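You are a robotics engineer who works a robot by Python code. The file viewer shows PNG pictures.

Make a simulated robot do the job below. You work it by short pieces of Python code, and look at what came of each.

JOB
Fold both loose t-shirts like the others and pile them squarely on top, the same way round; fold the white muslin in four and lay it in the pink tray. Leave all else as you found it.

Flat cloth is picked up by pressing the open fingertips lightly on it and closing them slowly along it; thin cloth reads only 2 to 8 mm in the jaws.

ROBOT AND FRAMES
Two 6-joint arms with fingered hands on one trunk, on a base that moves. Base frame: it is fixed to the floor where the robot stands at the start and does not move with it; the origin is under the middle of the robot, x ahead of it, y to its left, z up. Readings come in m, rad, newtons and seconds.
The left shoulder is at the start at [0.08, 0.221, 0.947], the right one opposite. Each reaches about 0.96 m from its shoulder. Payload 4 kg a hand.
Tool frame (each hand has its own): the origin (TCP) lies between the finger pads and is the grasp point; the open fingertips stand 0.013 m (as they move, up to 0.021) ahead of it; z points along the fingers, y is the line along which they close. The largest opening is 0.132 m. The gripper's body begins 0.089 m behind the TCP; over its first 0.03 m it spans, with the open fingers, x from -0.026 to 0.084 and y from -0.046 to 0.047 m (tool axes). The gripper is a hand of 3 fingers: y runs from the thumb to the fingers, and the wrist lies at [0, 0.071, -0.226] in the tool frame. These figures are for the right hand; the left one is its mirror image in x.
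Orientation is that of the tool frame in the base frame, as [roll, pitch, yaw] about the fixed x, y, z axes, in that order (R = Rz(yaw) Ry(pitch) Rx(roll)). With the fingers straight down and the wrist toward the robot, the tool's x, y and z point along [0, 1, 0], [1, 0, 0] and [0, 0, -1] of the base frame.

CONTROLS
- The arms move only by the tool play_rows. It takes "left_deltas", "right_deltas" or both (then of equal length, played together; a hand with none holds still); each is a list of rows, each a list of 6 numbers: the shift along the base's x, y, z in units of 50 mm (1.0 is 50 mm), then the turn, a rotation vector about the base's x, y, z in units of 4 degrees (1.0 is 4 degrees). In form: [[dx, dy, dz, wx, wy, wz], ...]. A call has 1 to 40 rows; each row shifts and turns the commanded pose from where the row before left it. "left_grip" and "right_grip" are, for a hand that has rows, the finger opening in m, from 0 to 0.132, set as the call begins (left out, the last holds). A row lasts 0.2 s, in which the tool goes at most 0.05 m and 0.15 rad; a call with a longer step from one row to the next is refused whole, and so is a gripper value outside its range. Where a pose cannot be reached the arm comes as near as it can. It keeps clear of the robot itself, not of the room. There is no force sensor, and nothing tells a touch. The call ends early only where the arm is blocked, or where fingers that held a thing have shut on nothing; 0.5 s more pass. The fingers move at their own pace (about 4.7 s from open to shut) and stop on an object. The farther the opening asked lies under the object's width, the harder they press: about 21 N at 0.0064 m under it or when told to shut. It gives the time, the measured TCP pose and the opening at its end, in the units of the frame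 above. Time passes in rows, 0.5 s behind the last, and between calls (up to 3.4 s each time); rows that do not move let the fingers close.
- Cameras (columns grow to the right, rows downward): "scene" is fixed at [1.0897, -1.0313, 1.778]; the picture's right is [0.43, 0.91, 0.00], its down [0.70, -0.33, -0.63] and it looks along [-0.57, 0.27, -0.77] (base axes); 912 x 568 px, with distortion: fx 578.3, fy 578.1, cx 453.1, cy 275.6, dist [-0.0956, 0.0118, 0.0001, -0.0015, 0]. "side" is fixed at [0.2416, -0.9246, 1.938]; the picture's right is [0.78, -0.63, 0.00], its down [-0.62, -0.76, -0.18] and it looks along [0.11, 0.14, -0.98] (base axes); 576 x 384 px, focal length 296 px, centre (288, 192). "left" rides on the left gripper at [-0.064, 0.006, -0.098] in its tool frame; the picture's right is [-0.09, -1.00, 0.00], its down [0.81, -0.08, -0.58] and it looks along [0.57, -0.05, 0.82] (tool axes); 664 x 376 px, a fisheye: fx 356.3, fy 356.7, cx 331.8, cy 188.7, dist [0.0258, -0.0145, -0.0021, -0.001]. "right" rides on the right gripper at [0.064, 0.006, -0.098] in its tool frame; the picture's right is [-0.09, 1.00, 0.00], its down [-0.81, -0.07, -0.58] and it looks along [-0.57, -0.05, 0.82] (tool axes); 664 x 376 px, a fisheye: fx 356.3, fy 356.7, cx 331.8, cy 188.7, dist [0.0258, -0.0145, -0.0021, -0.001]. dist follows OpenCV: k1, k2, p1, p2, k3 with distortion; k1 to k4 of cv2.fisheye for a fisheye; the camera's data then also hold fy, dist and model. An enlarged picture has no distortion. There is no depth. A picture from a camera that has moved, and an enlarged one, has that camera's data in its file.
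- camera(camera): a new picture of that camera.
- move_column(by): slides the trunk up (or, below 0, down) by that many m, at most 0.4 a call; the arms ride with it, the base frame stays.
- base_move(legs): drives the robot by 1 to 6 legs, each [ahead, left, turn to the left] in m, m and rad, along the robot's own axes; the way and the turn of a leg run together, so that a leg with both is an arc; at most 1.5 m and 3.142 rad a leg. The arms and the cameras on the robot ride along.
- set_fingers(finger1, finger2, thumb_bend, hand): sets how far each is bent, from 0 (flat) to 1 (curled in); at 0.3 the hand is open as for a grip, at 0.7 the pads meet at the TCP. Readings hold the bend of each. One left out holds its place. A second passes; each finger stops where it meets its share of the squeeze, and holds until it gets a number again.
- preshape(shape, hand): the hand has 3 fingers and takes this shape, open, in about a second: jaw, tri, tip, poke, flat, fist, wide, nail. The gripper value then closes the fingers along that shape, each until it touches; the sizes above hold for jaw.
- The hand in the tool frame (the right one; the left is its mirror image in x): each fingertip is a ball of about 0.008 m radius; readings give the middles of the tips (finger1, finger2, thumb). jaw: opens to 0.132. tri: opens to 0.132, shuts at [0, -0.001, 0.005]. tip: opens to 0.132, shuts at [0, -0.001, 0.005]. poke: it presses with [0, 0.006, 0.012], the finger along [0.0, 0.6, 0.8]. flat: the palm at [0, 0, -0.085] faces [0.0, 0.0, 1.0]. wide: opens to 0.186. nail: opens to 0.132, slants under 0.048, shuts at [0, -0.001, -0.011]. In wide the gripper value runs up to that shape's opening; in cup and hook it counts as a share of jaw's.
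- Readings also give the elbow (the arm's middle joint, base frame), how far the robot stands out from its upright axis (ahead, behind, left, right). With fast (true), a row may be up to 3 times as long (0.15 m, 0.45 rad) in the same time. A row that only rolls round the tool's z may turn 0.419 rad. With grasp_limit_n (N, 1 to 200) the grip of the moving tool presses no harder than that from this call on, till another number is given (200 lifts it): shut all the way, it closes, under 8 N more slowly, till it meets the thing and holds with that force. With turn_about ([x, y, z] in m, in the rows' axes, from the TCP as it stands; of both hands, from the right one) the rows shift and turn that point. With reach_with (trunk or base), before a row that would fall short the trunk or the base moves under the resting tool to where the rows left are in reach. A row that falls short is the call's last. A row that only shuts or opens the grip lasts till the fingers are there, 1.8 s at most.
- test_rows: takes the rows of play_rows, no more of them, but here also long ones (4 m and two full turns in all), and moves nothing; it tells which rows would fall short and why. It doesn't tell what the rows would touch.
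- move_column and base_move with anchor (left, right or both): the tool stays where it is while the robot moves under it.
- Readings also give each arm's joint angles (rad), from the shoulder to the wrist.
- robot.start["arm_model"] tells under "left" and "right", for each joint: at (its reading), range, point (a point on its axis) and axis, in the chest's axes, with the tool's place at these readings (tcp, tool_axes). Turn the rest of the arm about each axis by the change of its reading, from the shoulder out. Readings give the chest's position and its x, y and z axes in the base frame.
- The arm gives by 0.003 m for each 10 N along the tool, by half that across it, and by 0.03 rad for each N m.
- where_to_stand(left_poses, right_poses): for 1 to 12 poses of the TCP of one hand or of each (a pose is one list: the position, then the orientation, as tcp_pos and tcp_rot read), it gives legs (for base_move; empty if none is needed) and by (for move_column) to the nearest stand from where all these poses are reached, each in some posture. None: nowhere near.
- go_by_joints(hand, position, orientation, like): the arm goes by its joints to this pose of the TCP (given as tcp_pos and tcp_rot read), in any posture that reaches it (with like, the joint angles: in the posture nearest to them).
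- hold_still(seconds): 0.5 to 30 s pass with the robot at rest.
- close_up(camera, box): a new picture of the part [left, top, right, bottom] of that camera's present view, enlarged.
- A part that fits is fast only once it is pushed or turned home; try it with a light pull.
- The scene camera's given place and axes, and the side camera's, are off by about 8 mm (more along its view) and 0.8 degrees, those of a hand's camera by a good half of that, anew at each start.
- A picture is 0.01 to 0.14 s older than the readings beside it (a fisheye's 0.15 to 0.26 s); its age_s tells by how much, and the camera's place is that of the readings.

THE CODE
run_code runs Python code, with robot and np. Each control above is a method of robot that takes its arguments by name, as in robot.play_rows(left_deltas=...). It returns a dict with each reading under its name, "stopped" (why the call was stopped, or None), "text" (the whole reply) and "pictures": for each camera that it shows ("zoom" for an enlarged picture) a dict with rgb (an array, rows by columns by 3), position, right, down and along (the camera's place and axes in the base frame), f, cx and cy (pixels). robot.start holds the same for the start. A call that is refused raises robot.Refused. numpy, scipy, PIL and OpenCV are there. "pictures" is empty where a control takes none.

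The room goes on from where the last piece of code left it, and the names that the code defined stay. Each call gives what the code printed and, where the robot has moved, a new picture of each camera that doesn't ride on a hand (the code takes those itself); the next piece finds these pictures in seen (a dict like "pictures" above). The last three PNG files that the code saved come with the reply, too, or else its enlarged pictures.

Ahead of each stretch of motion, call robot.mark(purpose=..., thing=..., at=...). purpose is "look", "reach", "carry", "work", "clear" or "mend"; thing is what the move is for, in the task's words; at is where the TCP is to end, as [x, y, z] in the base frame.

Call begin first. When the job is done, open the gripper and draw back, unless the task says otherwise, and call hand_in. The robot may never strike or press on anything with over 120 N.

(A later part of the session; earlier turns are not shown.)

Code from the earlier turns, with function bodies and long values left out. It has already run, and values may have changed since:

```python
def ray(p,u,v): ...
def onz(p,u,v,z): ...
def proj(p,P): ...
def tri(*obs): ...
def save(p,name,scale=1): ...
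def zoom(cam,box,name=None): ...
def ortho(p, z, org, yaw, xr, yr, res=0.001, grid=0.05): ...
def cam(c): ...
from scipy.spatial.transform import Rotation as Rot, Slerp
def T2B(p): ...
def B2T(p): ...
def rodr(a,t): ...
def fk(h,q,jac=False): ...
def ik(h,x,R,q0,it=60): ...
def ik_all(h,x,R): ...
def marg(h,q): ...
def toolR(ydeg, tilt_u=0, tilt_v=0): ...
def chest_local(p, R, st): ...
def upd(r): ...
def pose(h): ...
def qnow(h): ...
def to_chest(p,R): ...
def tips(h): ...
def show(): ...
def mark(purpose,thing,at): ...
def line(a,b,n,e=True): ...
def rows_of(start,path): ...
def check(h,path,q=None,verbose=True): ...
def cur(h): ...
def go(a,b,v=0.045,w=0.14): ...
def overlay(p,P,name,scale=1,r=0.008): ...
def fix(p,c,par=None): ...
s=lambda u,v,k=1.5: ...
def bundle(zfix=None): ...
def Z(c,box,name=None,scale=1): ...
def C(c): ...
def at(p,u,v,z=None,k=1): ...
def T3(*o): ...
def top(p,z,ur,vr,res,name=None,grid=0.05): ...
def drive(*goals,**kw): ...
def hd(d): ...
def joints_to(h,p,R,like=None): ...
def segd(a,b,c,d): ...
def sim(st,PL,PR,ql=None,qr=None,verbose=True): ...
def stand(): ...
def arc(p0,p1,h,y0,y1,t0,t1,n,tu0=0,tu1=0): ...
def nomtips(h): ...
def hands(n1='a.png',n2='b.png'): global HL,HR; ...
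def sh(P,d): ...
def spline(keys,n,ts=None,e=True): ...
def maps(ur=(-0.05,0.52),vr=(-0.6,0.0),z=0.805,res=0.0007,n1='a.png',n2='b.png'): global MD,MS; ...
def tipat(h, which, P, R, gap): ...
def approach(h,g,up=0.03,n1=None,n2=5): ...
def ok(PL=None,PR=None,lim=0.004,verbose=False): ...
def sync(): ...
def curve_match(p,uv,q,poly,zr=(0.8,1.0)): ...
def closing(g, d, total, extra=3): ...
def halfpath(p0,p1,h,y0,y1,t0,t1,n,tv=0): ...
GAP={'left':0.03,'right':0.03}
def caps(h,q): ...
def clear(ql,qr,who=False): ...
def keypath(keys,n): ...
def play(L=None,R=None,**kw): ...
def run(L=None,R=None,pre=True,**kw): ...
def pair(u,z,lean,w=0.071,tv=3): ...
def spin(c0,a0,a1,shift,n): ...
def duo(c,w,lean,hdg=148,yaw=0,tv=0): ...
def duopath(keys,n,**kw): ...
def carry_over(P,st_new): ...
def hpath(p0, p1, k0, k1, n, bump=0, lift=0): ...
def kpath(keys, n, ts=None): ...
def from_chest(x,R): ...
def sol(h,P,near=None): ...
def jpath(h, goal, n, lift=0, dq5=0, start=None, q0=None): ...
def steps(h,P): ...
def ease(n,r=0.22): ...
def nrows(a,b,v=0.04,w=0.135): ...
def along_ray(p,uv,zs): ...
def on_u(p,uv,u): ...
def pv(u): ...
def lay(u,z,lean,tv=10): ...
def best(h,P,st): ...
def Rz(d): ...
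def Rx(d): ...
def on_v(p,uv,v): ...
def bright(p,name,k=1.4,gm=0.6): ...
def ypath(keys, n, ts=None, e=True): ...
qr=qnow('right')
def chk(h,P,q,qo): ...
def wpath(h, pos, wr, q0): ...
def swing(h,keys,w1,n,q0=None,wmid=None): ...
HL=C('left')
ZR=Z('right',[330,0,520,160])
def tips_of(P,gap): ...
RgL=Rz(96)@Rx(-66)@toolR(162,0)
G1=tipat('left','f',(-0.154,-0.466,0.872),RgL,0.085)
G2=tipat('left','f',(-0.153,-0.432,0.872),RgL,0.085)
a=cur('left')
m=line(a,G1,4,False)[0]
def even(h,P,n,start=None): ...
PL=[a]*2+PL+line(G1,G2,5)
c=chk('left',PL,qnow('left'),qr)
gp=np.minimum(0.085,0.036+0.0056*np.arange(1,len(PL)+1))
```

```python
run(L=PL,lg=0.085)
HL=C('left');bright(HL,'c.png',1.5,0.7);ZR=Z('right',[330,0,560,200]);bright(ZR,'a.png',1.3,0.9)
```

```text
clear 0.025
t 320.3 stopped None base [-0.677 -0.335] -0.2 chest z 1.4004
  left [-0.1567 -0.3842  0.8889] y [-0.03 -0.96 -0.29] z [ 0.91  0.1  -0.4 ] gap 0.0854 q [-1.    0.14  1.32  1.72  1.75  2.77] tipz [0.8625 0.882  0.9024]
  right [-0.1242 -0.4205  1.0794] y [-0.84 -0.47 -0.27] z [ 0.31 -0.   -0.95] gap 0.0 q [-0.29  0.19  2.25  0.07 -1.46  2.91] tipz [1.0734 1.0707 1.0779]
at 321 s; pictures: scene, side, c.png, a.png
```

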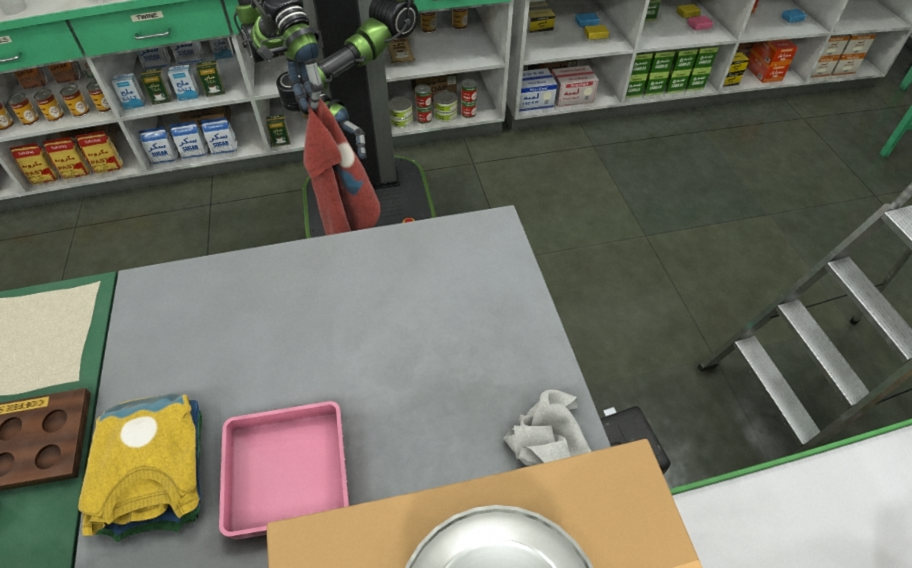

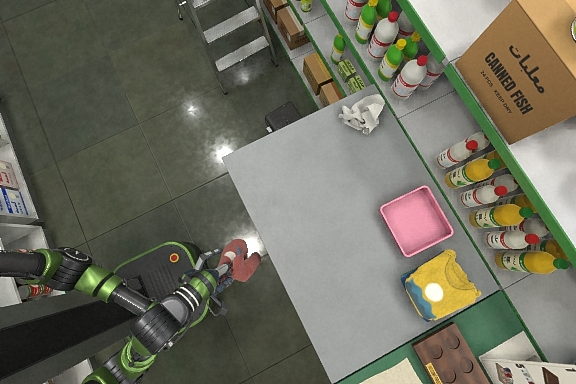

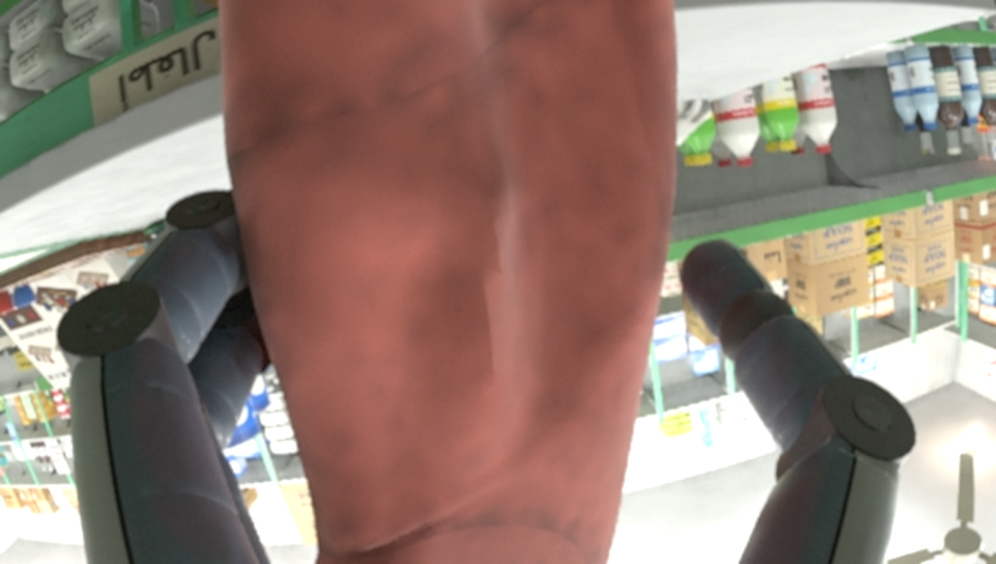

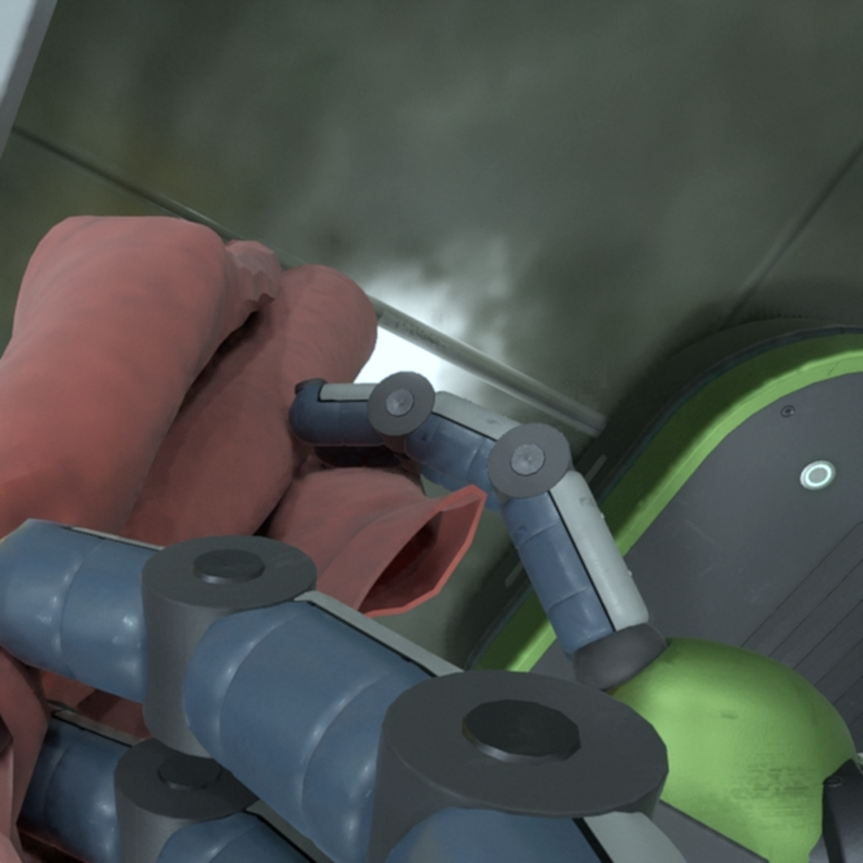

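```python
n=10;PL=[]
for i,t in enumerate(ease(n)):
    gp=max(0.034,0.085-0.0056*(i+1));R_=Rz(96-6*t)@Rx(-66)@toolR(162,0)
    PL.append(tipat('left','f',np.array([-0.153,-0.432,0.872])+t*np.array([-0.036,0.023,0.003]),R_,gp))
GAP['left']=0.05
print(chk('left',PL,qnow('left'),qr)[:,-1])
run(L=PL,lg=0.034)
HL=C('left');bright(HL,'c.png',1.5,0.7);ZR=Z('right',[330,30,560,260]);bright(ZR,'a.png',1.3,0.9)
```

```text
[0.044 0.042 0.039 0.036 0.033 0.031 0.029 0.027 0.025 0.025]
clear 0.025
t 327.7 stopped None base [-0.677 -0.335] -0.2 chest z 1.4004
  left [-0.1908 -0.386   0.8844] y [-0.12 -0.95 -0.28] z [ 0.91  0.   -0.41] gap 0.0168 q [-1.06  0.04  1.44  1.72  1.72  2.76] tipz [0.8672 0.8876 0.8875]
  right [-0.1241 -0.4204  1.0794] y [-0.84 -0.47 -0.27] z [ 0.31 -0.   -0.95] gap 0.0 q [-0.29  0.19  2.25  0.07 -1.46  2.91] tipz [1.0734 1.0707 1.0779]
at 329 s; pictures: scene, side, c.png, a.png
```

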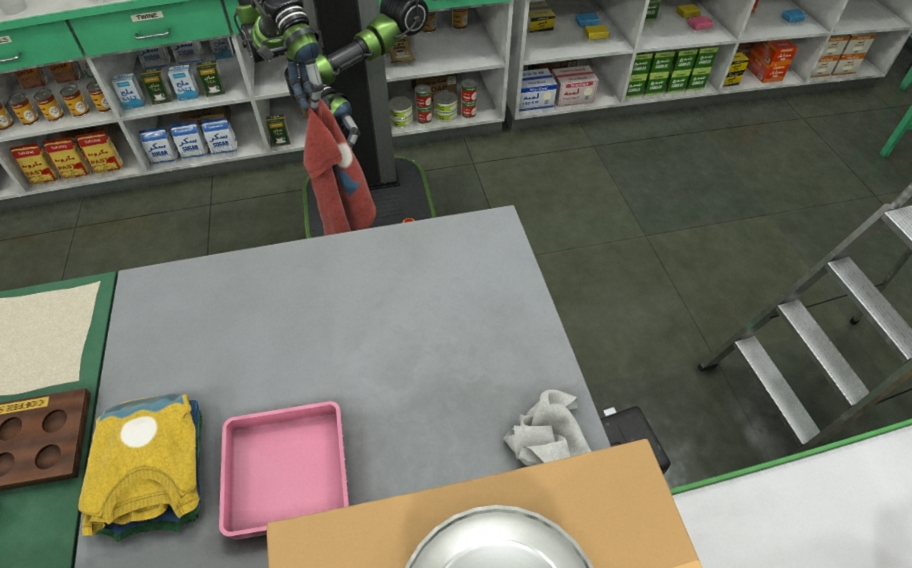

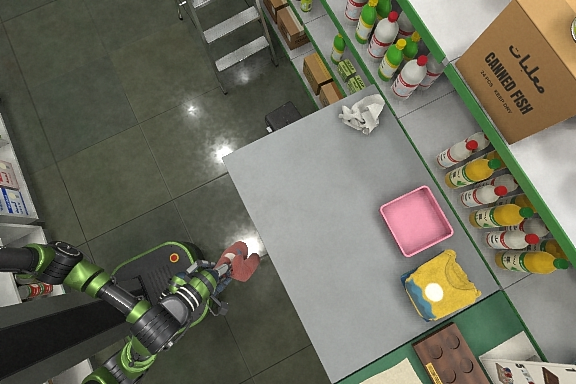

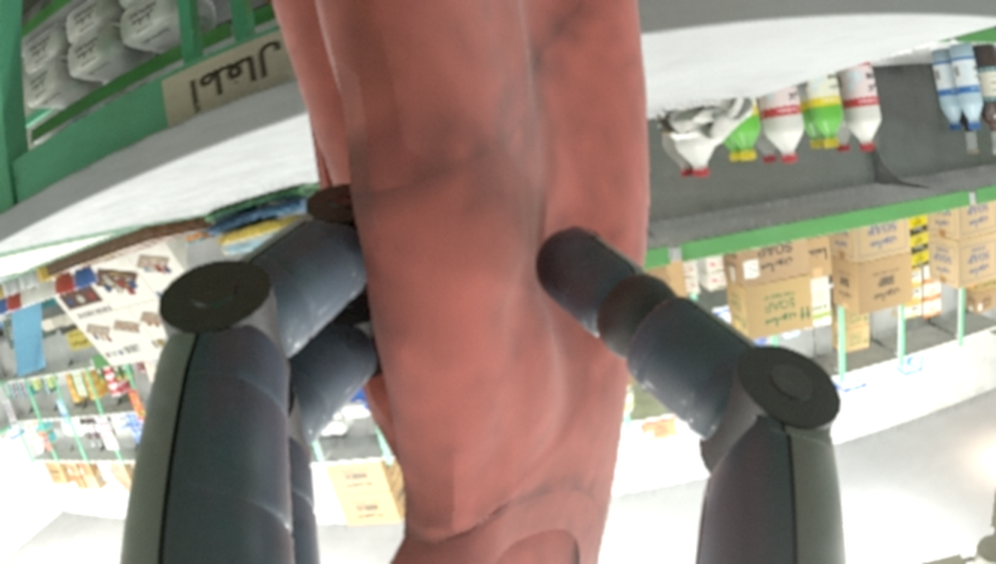

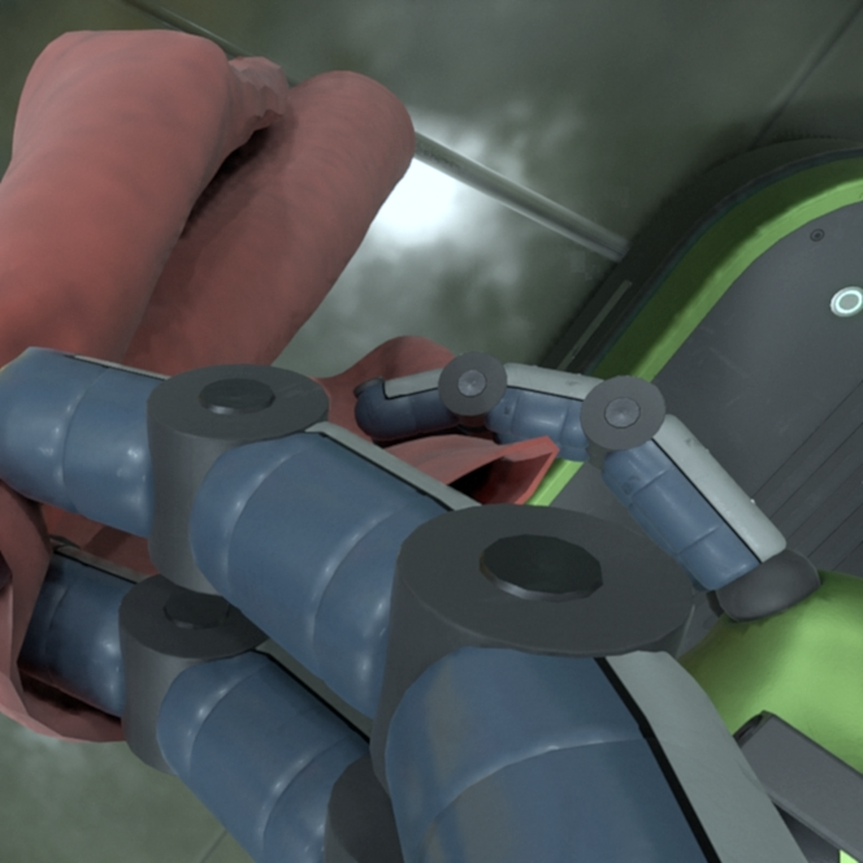

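```python
a=cur('left');b=sh(a,-0.007*a[1][:,2])
run(L=line(a,b,2)+[b]*5,lg=0.0,pre=False);GAP['left']=0.0
HL=C('left');bright(HL,'c.png',1.5,0.7)
qr=qnow('right')
mid=(np.array([-0.165,-0.255,0.925]),Rz(8)@Rx(-62)@toolR(160,0))
qm,e=ik('left',*to_chest(*mid),[0.12,-0.03,1.45,1.52,-0.86,2.62],100);print(np.round(qm,2),e)
P1,Qs=swing('left',[cur('left')[0],(-0.195,-0.315,0.895),mid[0]],qm[3:],16)
print(np.c_[np.round(Qs,2),[round(clear(q,qr),3) for q in Qs],np.round([np.linalg.norm(p-cur('right')[0]) for p,R in P1],3)],steps('left',P1))
```

```text
clear 0.019
t 334.2 stopped None base [-0.677 -0.335] -0.2 chest z 1.4004
  left [-0.197  -0.386   0.8868] y [-0.12 -0.95 -0.28] z [ 0.91  0.   -0.41] gap 0.0084 q [-1.08  0.03  1.45  1.72  1.73  2.75] tipz [0.8737 0.8952 0.8877]
  right [-0.1242 -0.4205  1.0794] y [-0.84 -0.47 -0.27] z [ 0.31 -0.   -0.95] gap 0.0 q [-0.29  0.19  2.25  0.07 -1.46  2.91] tipz [1.0734 1.0707 1.0779]
[ 0.17 -0.11  1.75  1.32 -0.97  2.77] 6.370674423660817e-07
[[-1.06  -0.     1.48   1.71   1.68   2.75   0.024  0.209]
 [-1.04  -0.06   1.55   1.7    1.57   2.75   0.038  0.21 ]
 [-1.    -0.15   1.62   1.67   1.41   2.75   0.064  0.212]
 [-0.92  -0.24   1.7    1.64   1.21   2.75   0.099  0.215]
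 [-0.83  -0.31   1.75   1.61   1.     2.76   0.131  0.217]
 [-0.72  -0.36   1.79   1.58   0.79   2.76   0.162  0.22 ]
 [-0.6   -0.39   1.82   1.55   0.59   2.76   0.188  0.222]
 [-0.47  -0.4    1.84   1.52   0.38   2.76   0.19   0.224]
 [-0.34  -0.41   1.86   1.49   0.17   2.76   0.191  0.225]
 [-0.22  -0.39   1.86   1.46  -0.03   2.77   0.192  0.226]
 [-0.1   -0.36   1.86   1.43  -0.24   2.77   0.193  0.227]
 [-0.    -0.31   1.84   1.4   -0.45   2.77   0.194  0.227]
 [ 0.08  -0.25   1.82   1.36  -0.65   2.77   0.194  0.228]
 [ 0.14  -0.18   1.79   1.34  -0.82   2.77   0.195  0.229]
 [ 0.16  -0.13   1.76   1.32  -0.92   2.77   0.196  0.23 ]
 [ 0.17  -0.11   1.75   1.32  -0.97   2.77   0.196  0.23 ]] (np.float64(0.012), np.float64(0.132))
at 335 s; pictures: scene, side, c.png
```

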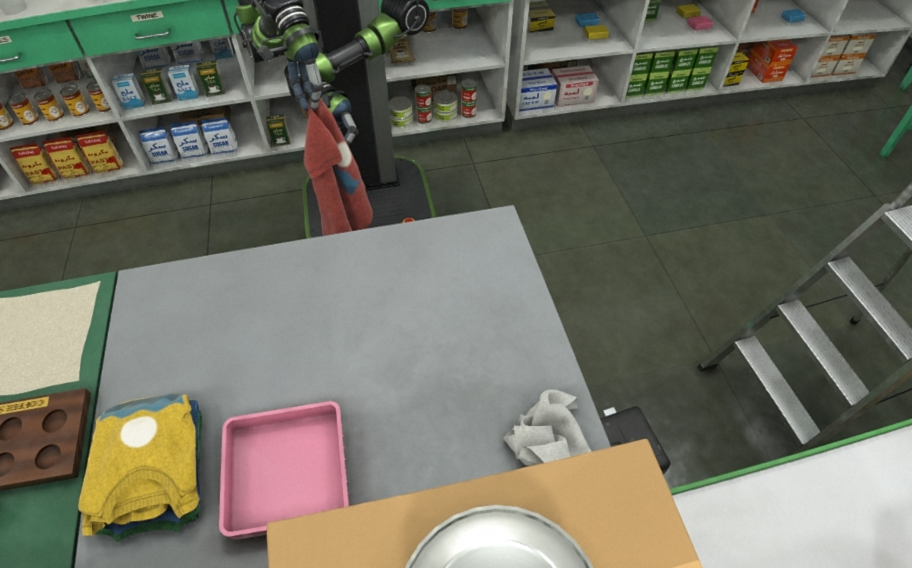

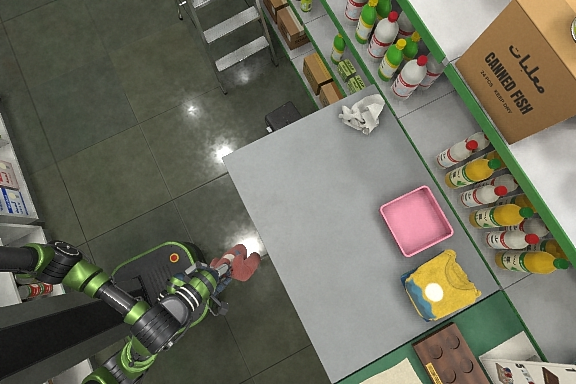

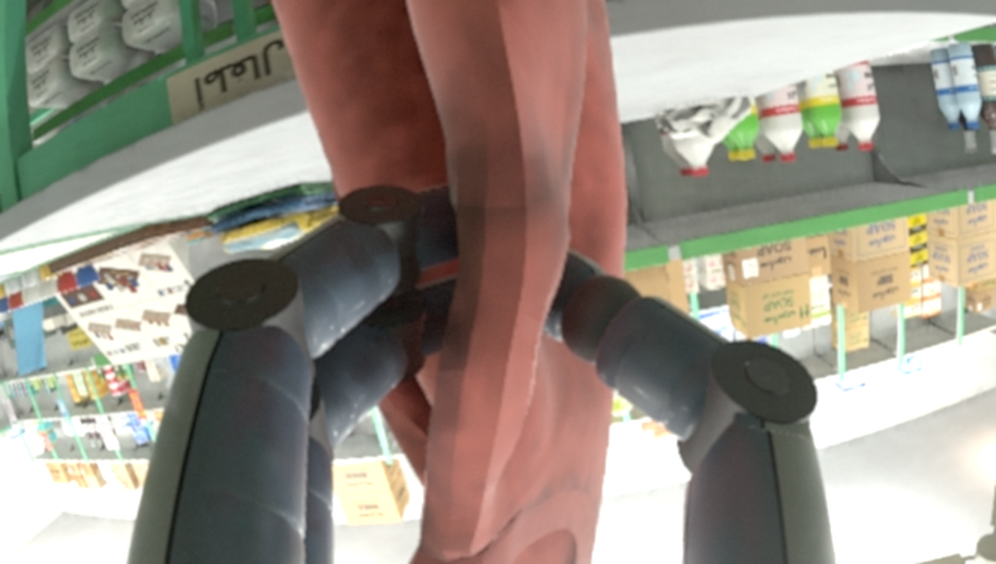

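```python
mid=(np.array([-0.160,-0.258,0.93]),Rz(8)@Rx(-60)@toolR(158,0))
qm,e=ik('left',*to_chest(*mid),[0.12,-0.03,1.45,1.52,-0.86,2.62],100)
P1,Qs=swing('left',[cur('left')[0],(-0.195,-0.318,0.898),mid[0]],qm[3:],16)
eL=(np.array([-0.125,-0.185,1.00]),toolR(153,14));eR=(np.array([-0.125,-0.417,1.00]),toolR(-155,14))
P2=even('left',ypath([(*mid[0],8,-60,158,0),(-0.14,-0.208,0.965,0,-30,148,7),(*eL[0],0,0,153,14)],40,e=False),12,start=mid)
PR=[cur('right')]*len(P1)+line(cur('right'),eR,12);PL=P1+P2
print(np.round([np.linalg.norm(a[0]-b[0]) for a,b in zip(PL,PR)],3),steps('left',PL))
print(chk('left',P2,qm,qr)[:,3:7].T);print(chk('right',PR[-12:],qr,qm)[:,3:7].T)
t=robot.test_rows(left_deltas=rows_of(cur('left'),PL),right_deltas=rows_of(cur('right'),PR))['text'];print(t[:300])
```

```text
[0.209 0.21  0.211 0.213 0.215 0.217 0.219 0.22  0.221 0.221 0.221 0.221 0.222 0.223 0.223 0.224 0.223 0.222 0.221 0.221 0.222 0.223 0.224 0.226
 0.228 0.23  0.231 0.232] (np.float64(0.013), np.float64(0.134))
[[ 1.27  1.22  1.15  1.08  1.    0.89  0.77  0.64  0.5   0.36  0.26  0.21]
 [-0.99 -1.03 -1.09 -1.15 -1.2  -1.23 -1.26 -1.28 -1.3  -1.31 -1.31 -1.32]
 [ 2.77  2.75  2.73  2.71  2.69  2.69  2.71  2.73  2.74  2.76  2.78  2.79]
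 [ 0.    0.    0.    0.    0.    0.    0.    0.    0.    0.    0.    0.  ]]
[[ 0.07  0.07  0.07  0.06  0.06  0.06  0.06  0.05  0.05  0.05  0.05  0.05]
 [-1.45 -1.44 -1.42 -1.4  -1.38 -1.37 -1.35 -1.33 -1.31 -1.3  -1.29 -1.28]
 [ 2.91  2.92  2.92  2.93  2.93  2.94  2.94  2.95  2.96  2.96  2.97  2.97]
 [ 0.    0.    0.    0.    0.    0.    0.    0.    0.    0.    0.    0.  ]]
every row is in reach
left fingertips at the last pose, as now bent (base frame): [[0.104, -0.63, 0.998], [0.09, -0.649, 0.996], [0.106, -0.647, 1.002]]
right fingertips at the last pose, as now bent (base frame): [[0.052, -0.884, 0.994], [0.05, -0.86, 0.992], [0.061, -0.869, 0.998]]
at 339 s; pictures: scene, side
```

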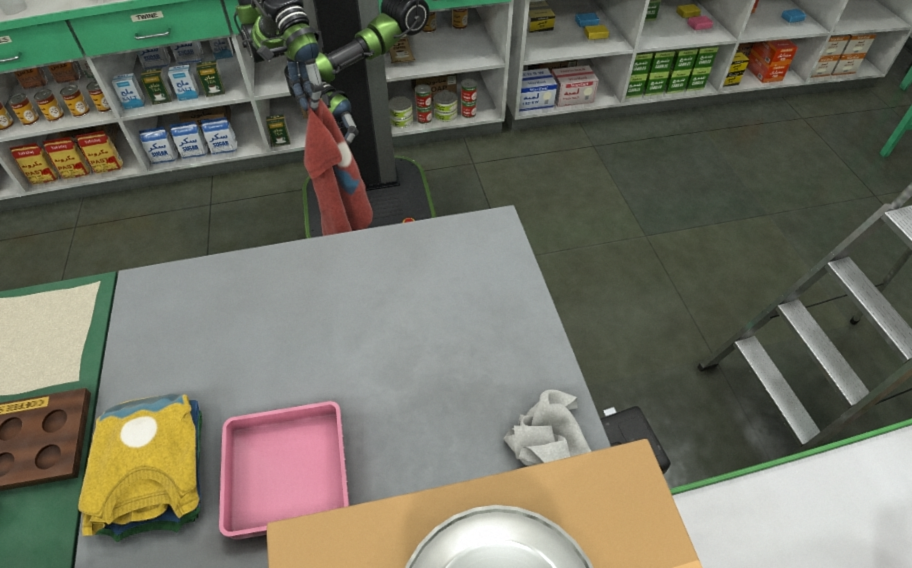

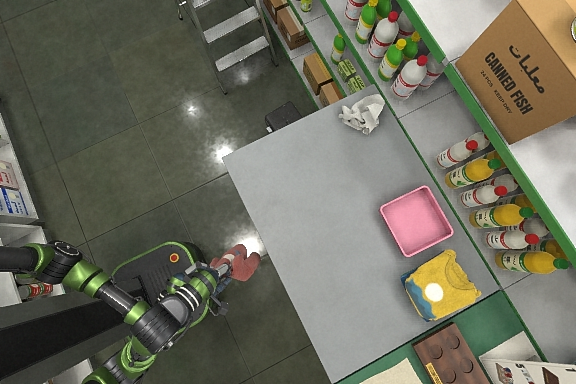

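```python
eR=(np.array([-0.125,-0.417,1.00]),toolR(-153,14));PR=[cur('right')]*len(P1)+line(cur('right'),eR,12)
mark('work','red t-shirt',eL[0])
play(L=PL,R=PR)
Z1=Z('scene',[270,75,470,240],'a.png',1.4);Z2=Z('side',[170,190,290,310],'b.png',1.5)
```

```text
t 345.6 stopped None base [-0.677 -0.335] -0.2 chest z 1.4004
  left [-0.1253 -0.1853  1.0005] y [-0.86  0.46 -0.21] z [ 0.24 -0.   -0.97] gap 0.008 q [-0.11  0.06  2.16  0.22 -1.32  2.79] tipz [0.997  0.9965 1.0019]
  right [-0.1247 -0.417   0.9999] y [-0.86 -0.45 -0.22] z [ 0.24  0.   -0.97] gap 0.0 q [-0.29  0.09  2.12  0.07 -1.29  2.93] tipz [0.9943 0.9917 0.9979]
at 347 s; pictures: scene, side, a.png, b.png
```

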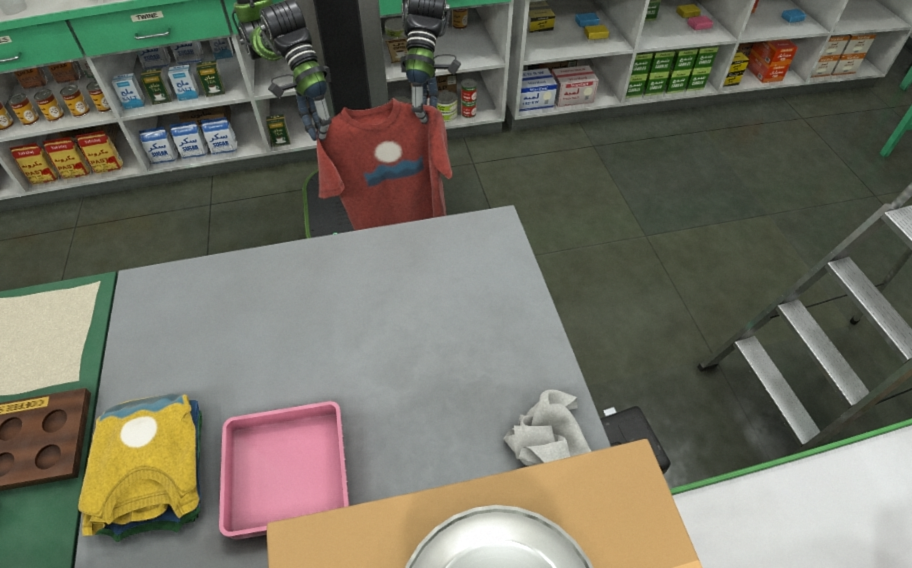

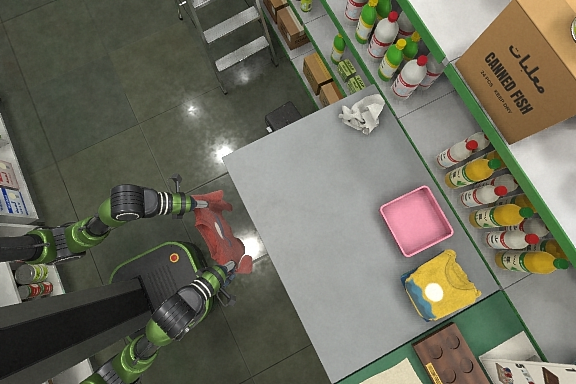

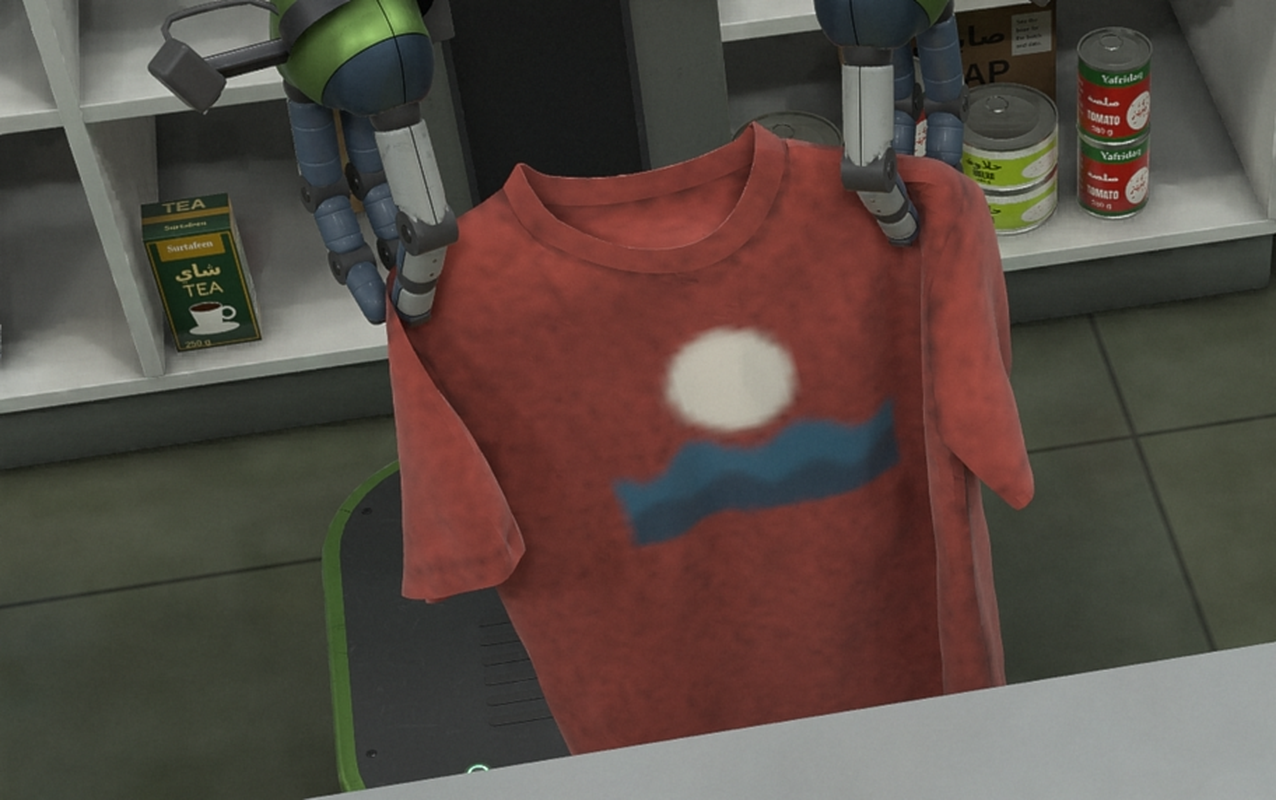

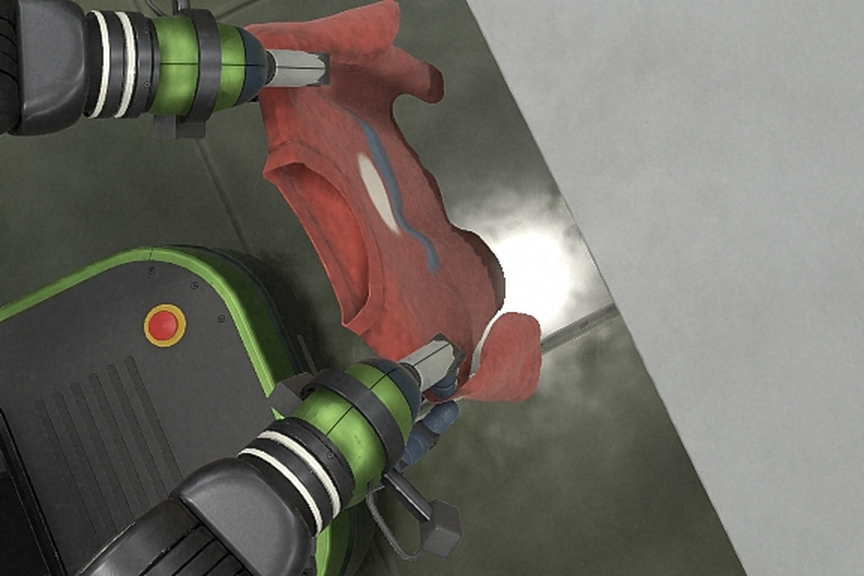

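```python
def sh2(u,vc,z,w,hdg,lean,tv): return ((np.array([u,vc+w,z]),Rx(-tv)@toolR(hdg,lean)),(np.array([u,vc-w,z]),Rx(tv)@toolR(-hdg,lean)))
for cz in(1.40,1.32):
  for lean in(0,-12,-24):
    for hdg,tv in((160,25),(170,25)):
        a,b=sh2(0.41,-0.275,0.83,0.12,hdg,lean,tv);st=(-0.31,-0.29,0,cz)
        ql,el=ik('left',*chest_local(*a,st),qnow('left'),150);qr_,er=ik('right',*chest_local(*b,st),qnow('right'),150)
        print(cz,lean,hdg,tv,np.round(ql,2),round(el,3),np.round(qr_,2),round(er,3))
hands()
```

```text
1.4 0 160 25 [ 0.05  0.6   0.81  0.83 -0.85  2.51] 0.0 [ 0.    0.6   0.81  0.81 -0.81  2.56] 0.0
1.4 0 170 25 [ 0.04  0.58  0.86  0.67 -0.81  2.78] 0.0 [-0.02  0.58  0.86  0.64 -0.78  2.84] 0.0
1.4 -12 160 25 [ 0.06  0.98  0.12  0.92 -0.82  2.31] 0.005 [ 0.01  0.97  0.14  0.92 -0.8   2.35] 0.004
1.4 -12 170 25 [ 0.04  0.89  0.31  0.73 -0.82  2.64] 0.0 [-0.01  0.88  0.33  0.71 -0.8   2.7 ] 0.0
1.4 -24 160 25 [ 0.05  0.8   0.56  0.67 -1.15  2.66] 0.044 [ 0.01  0.82  0.52  0.67 -1.12  2.69] 0.046
1.4 -24 170 25 [ 0.03  0.8   0.56  0.56 -1.11  2.85] 0.039 [-0.01  0.82  0.52  0.55 -1.08  2.89] 0.041
1.32 0 160 25 [ 0.05  0.56  1.12  0.7  -1.04  2.74] 0.0 [ 0.    0.56  1.12  0.67 -1.01  2.78] 0.0
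1.32 0 170 25 [ 0.04  0.55  1.15  0.55 -1.02  2.97] 0.0 [-0.02  0.55  1.15  0.52 -0.99  3.  ] 0.005
1.32 -12 160 25 [ 0.06  0.75  0.81  0.7  -1.16  2.71] 0.0 [ 0.01  0.75  0.82  0.69 -1.13  2.75] 0.0
1.32 -12 170 25 [ 0.04  0.73  0.86  0.57 -1.14  2.93] 0.0 [-0.01  0.73  0.86  0.55 -1.11  2.97] 0.0
1.32 -24 160 25 [ 0.05  0.96  0.41  0.7  -1.19  2.65] 0.013 [ 0.01  0.92  0.5   0.68 -1.21  2.72] 0.013
1.32 -24 170 25 [ 0.04  1.15  0.03  0.65 -0.99  2.71] 0.008 [-0.01  1.15  0.04  0.64 -0.97  2.75] 0.008
at 351 s; pictures: a.png, b.png
```

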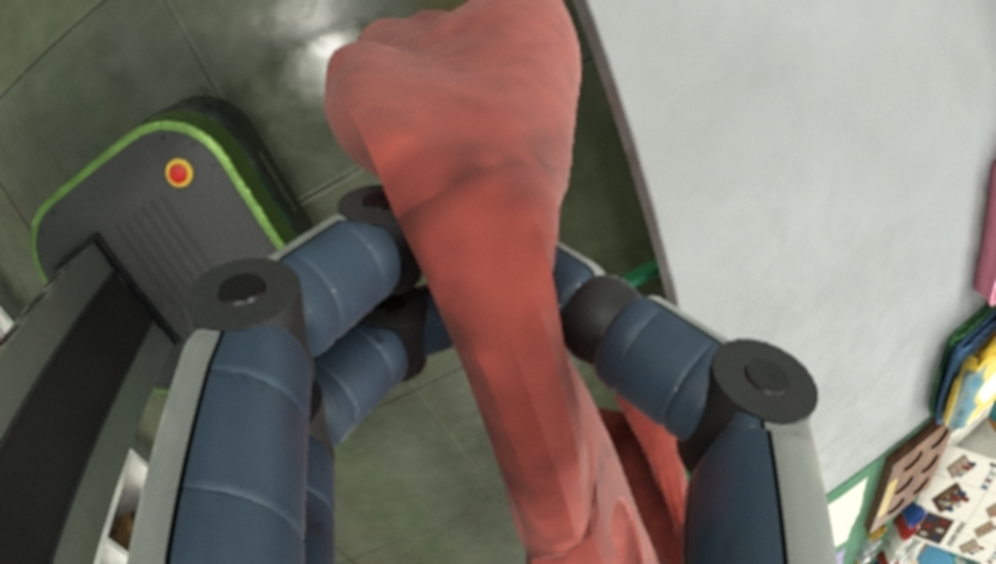

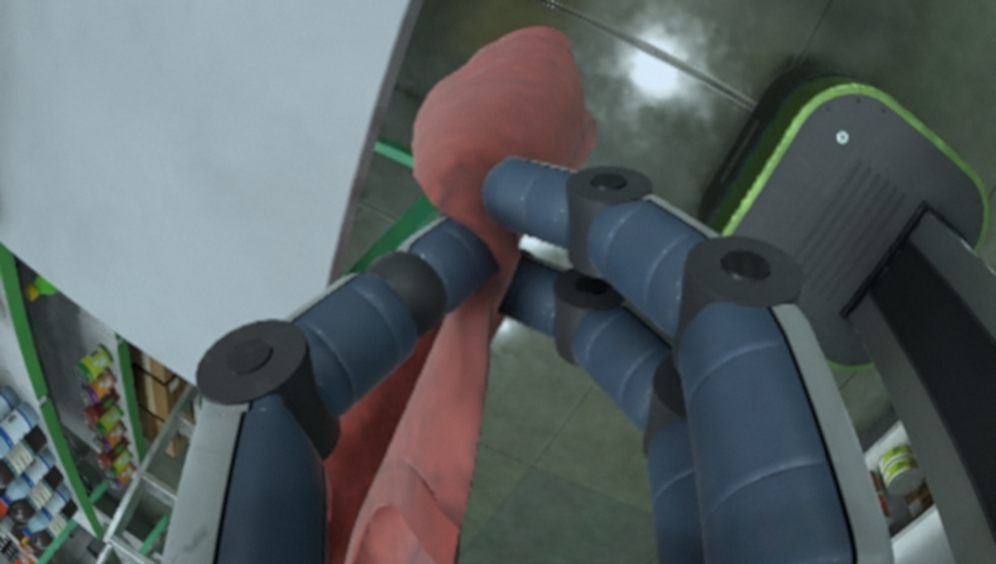

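```python
a,b=sh2(-0.085,-0.31,0.968,0.121,160,6,20)
PL=line(cur('left'),a,6);PR=line(cur('right'),b,6)
mark('carry','red t-shirt',(0.28,-0.275,0.968))
run(L=PL,R=PR,quiet=True)
drive((-0.31,-0.30,0))
Z1=Z('scene',[240,180,540,420],'a.png',1.4);Z2=Z('side',[220,120,380,280],'b.png',1.6)
```

```text
t 356.8 stopped None base [-0.303 -0.299] 0.4 chest z 1.4004
  left [ 0.2851 -0.1469  0.9688] y [-0.94  0.27 -0.21] z [ 0.11 -0.34 -0.93] gap 0.008 q [ 0.05  0.17  1.9   0.52 -1.26  2.93] tipz [0.9614 0.9677 0.9698]
  right [ 0.2888 -0.3884  0.9679] y [-0.93 -0.3  -0.21] z [ 0.1   0.34 -0.94] gap 0.0 q [-0.06  0.18  1.88  0.45 -1.21  3.01] tipz [0.958  0.9666 0.9659]
at 358 s; pictures: scene, side, a.png, b.png
```

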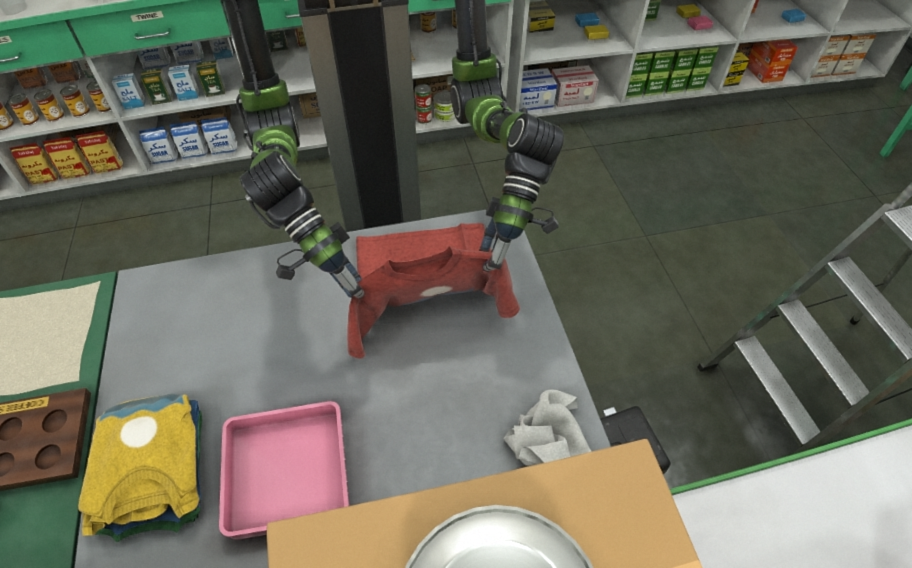

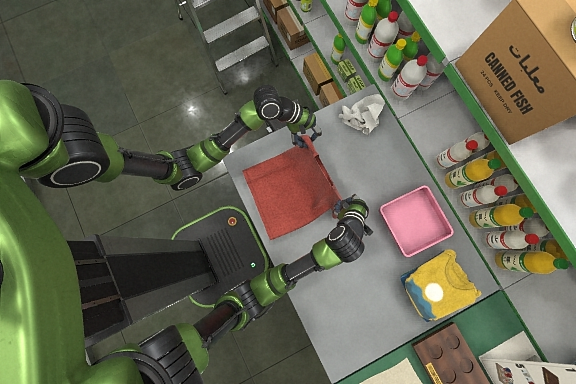

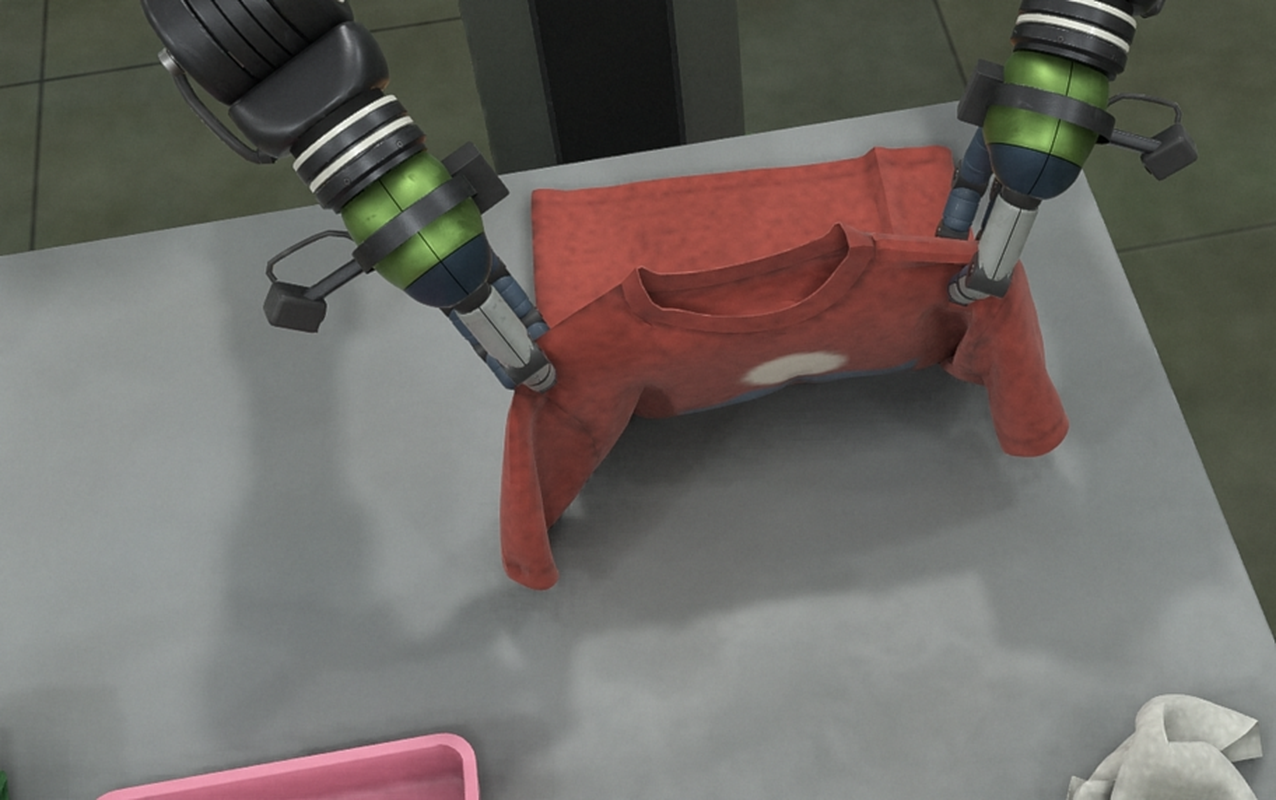

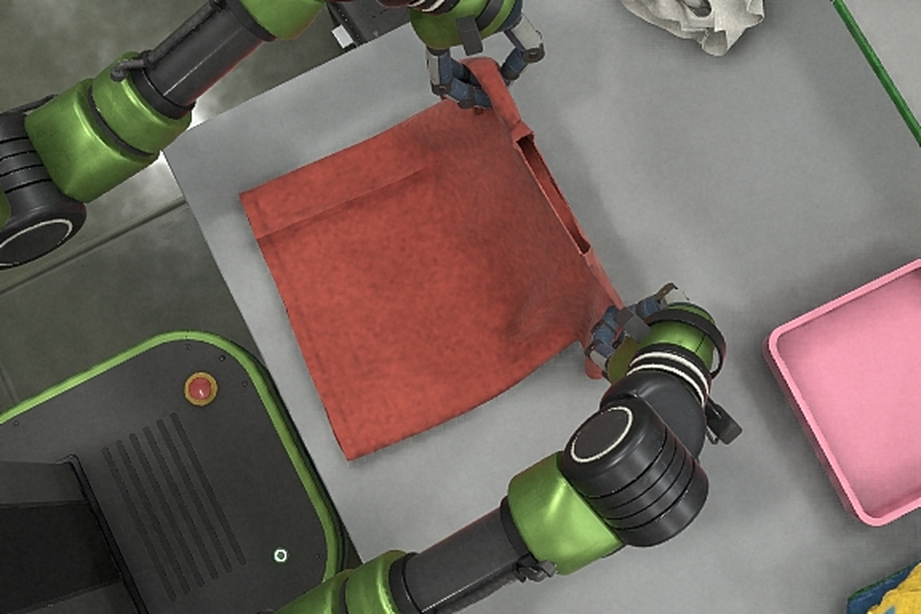

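```python
k=1.6
print('hemR',at(Z2,347,460,0.805,k),at(Z1,533,190,0.805,1.4),'hemL',at(Z2,240,195,0.805,k),at(Z1,950,148,0.805,1.4),'ridge',at(Z2,256,240,0.81,k),at(Z1,875,150,0.812,1.4))
Z3=Z('scene',[440,205,530,330],'a.png',1.4);Z4=Z('side',[235,140,315,210],'b.png',1.6)
HL=C('left');HR=C('right');save(np.concatenate([HL['rgb'],HR['rgb']],0),'c.png',1.3)
```

```text
hemR [ 0.013  -0.3772  0.805 ] [ 0.0094 -0.3792  0.805 ] hemL [ 0.0347 -0.0859  0.805 ] [ 0.0342 -0.0854  0.805 ] ridge [ 0.029  -0.1375  0.81  ] [ 0.0308 -0.1393  0.812 ]
at 364 s; pictures: a.png, b.png, c.png
```

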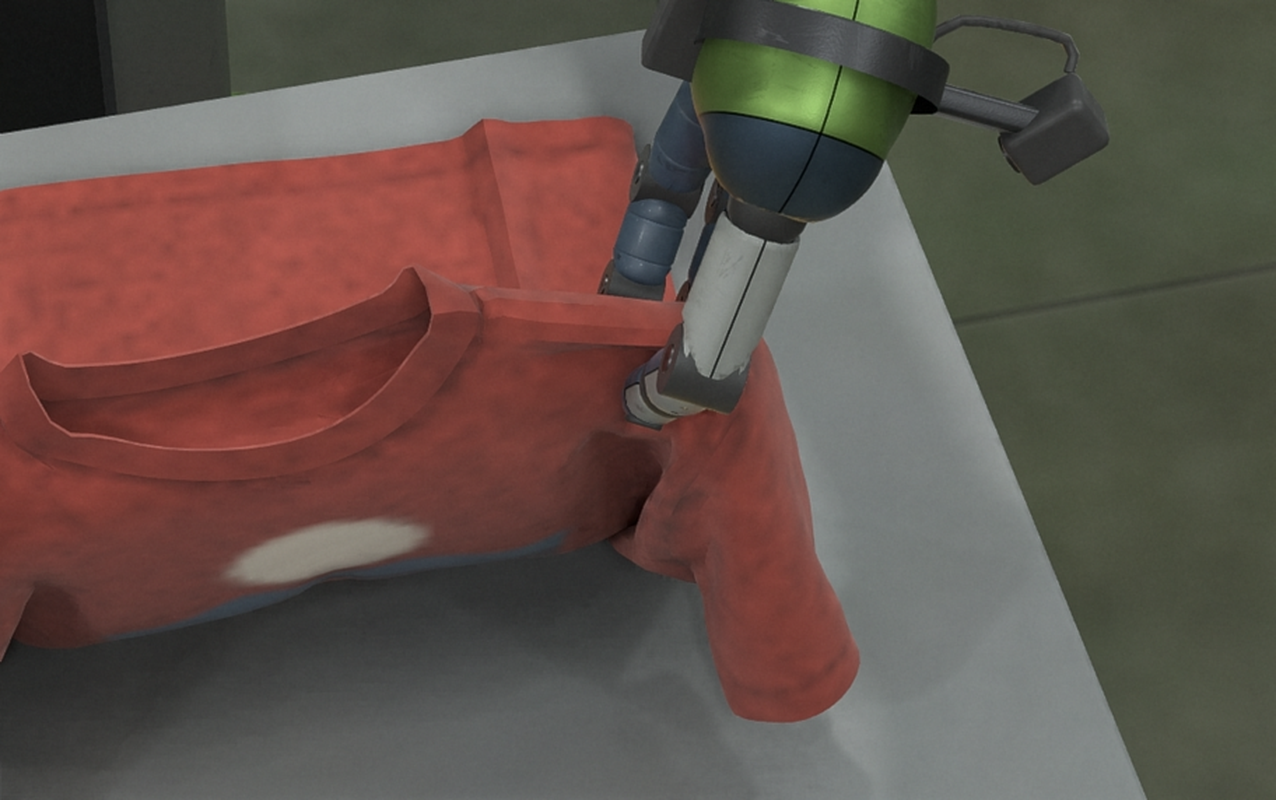

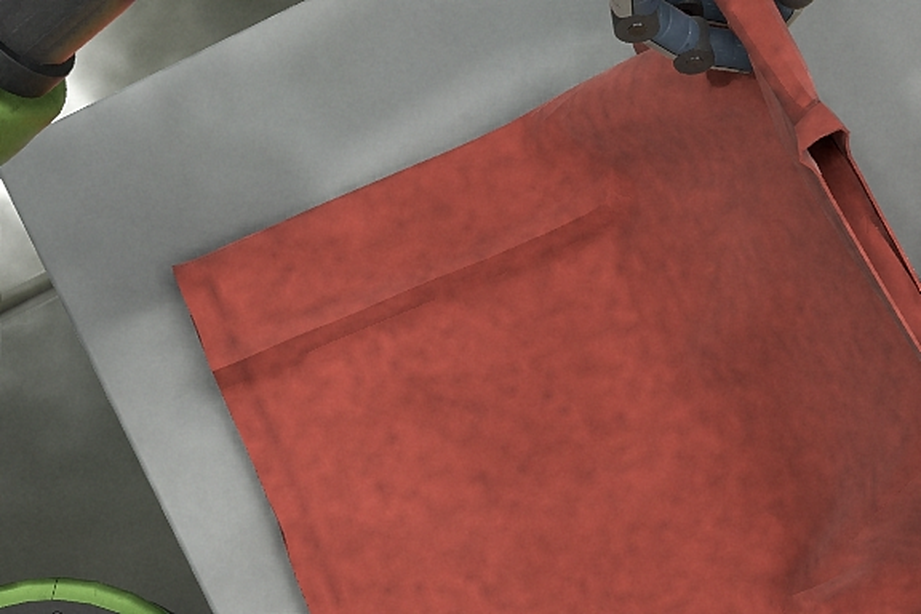

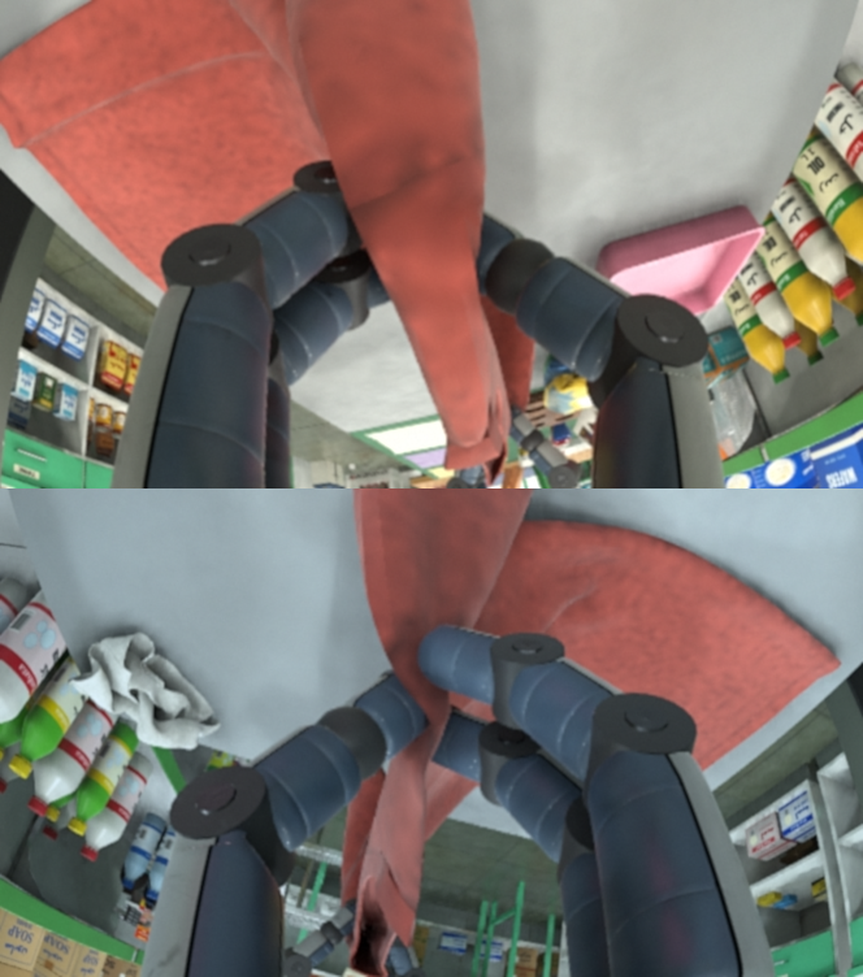

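```python
def two(keysL,keysR,n,ts=None): return ypath(keysL,n,ts),ypath(keysR,n,ts)
a=cur('left')[0];b=cur('right')[0]
PL,PR=two([(*a,0,-20,160,6),(0.312,-0.146,0.935,0,-26,160,3),(0.358,-0.166,0.882,0,-30,160,0)],[(*b,0,20,-159,6),(0.312,-0.382,0.935,0,26,-158,3),(0.358,-0.342,0.882,0,30,-158,0)],10)
print(ok(PL,PR,verbose=True))
mark('carry','red t-shirt',(0.42,-0.26,0.83))
run(L=PL,R=PR)
Z1=Z('scene',[260,190,560,430],'a.png',1.4);Z2=Z('side',[220,120,380,280],'b.png',1.6)
```

```text
left [ 0.06  0.18  1.29  0.55 -1.26  2.72] [ 0.1   0.38  1.87  0.79 -1.06  2.91]
right [-0.07  0.18  1.3   0.46 -1.2   2.81] [-0.02  0.38  1.87  0.73 -0.95  3.  ]
clear 0.142
True
t 367.2 stopped None base [-0.303 -0.299] 0.4 chest z 1.4004
  left [ 0.3587 -0.1657  0.8819] y [-0.94  0.29 -0.17] z [ 0.   -0.5  -0.87] gap 0.008 q [ 0.08  0.38  1.31  0.79 -1.06  2.72] tipz [0.8728 0.8833 0.8825]
  right [ 0.3584 -0.3408  0.8814] y [-0.93 -0.32 -0.19] z [ 0.    0.5  -0.87] gap 0.0 q [-0.07  0.36  1.32  0.72 -0.95  2.82] tipz [0.87   0.8824 0.8784]
at 368 s; pictures: scene, side, a.png, b.png
```

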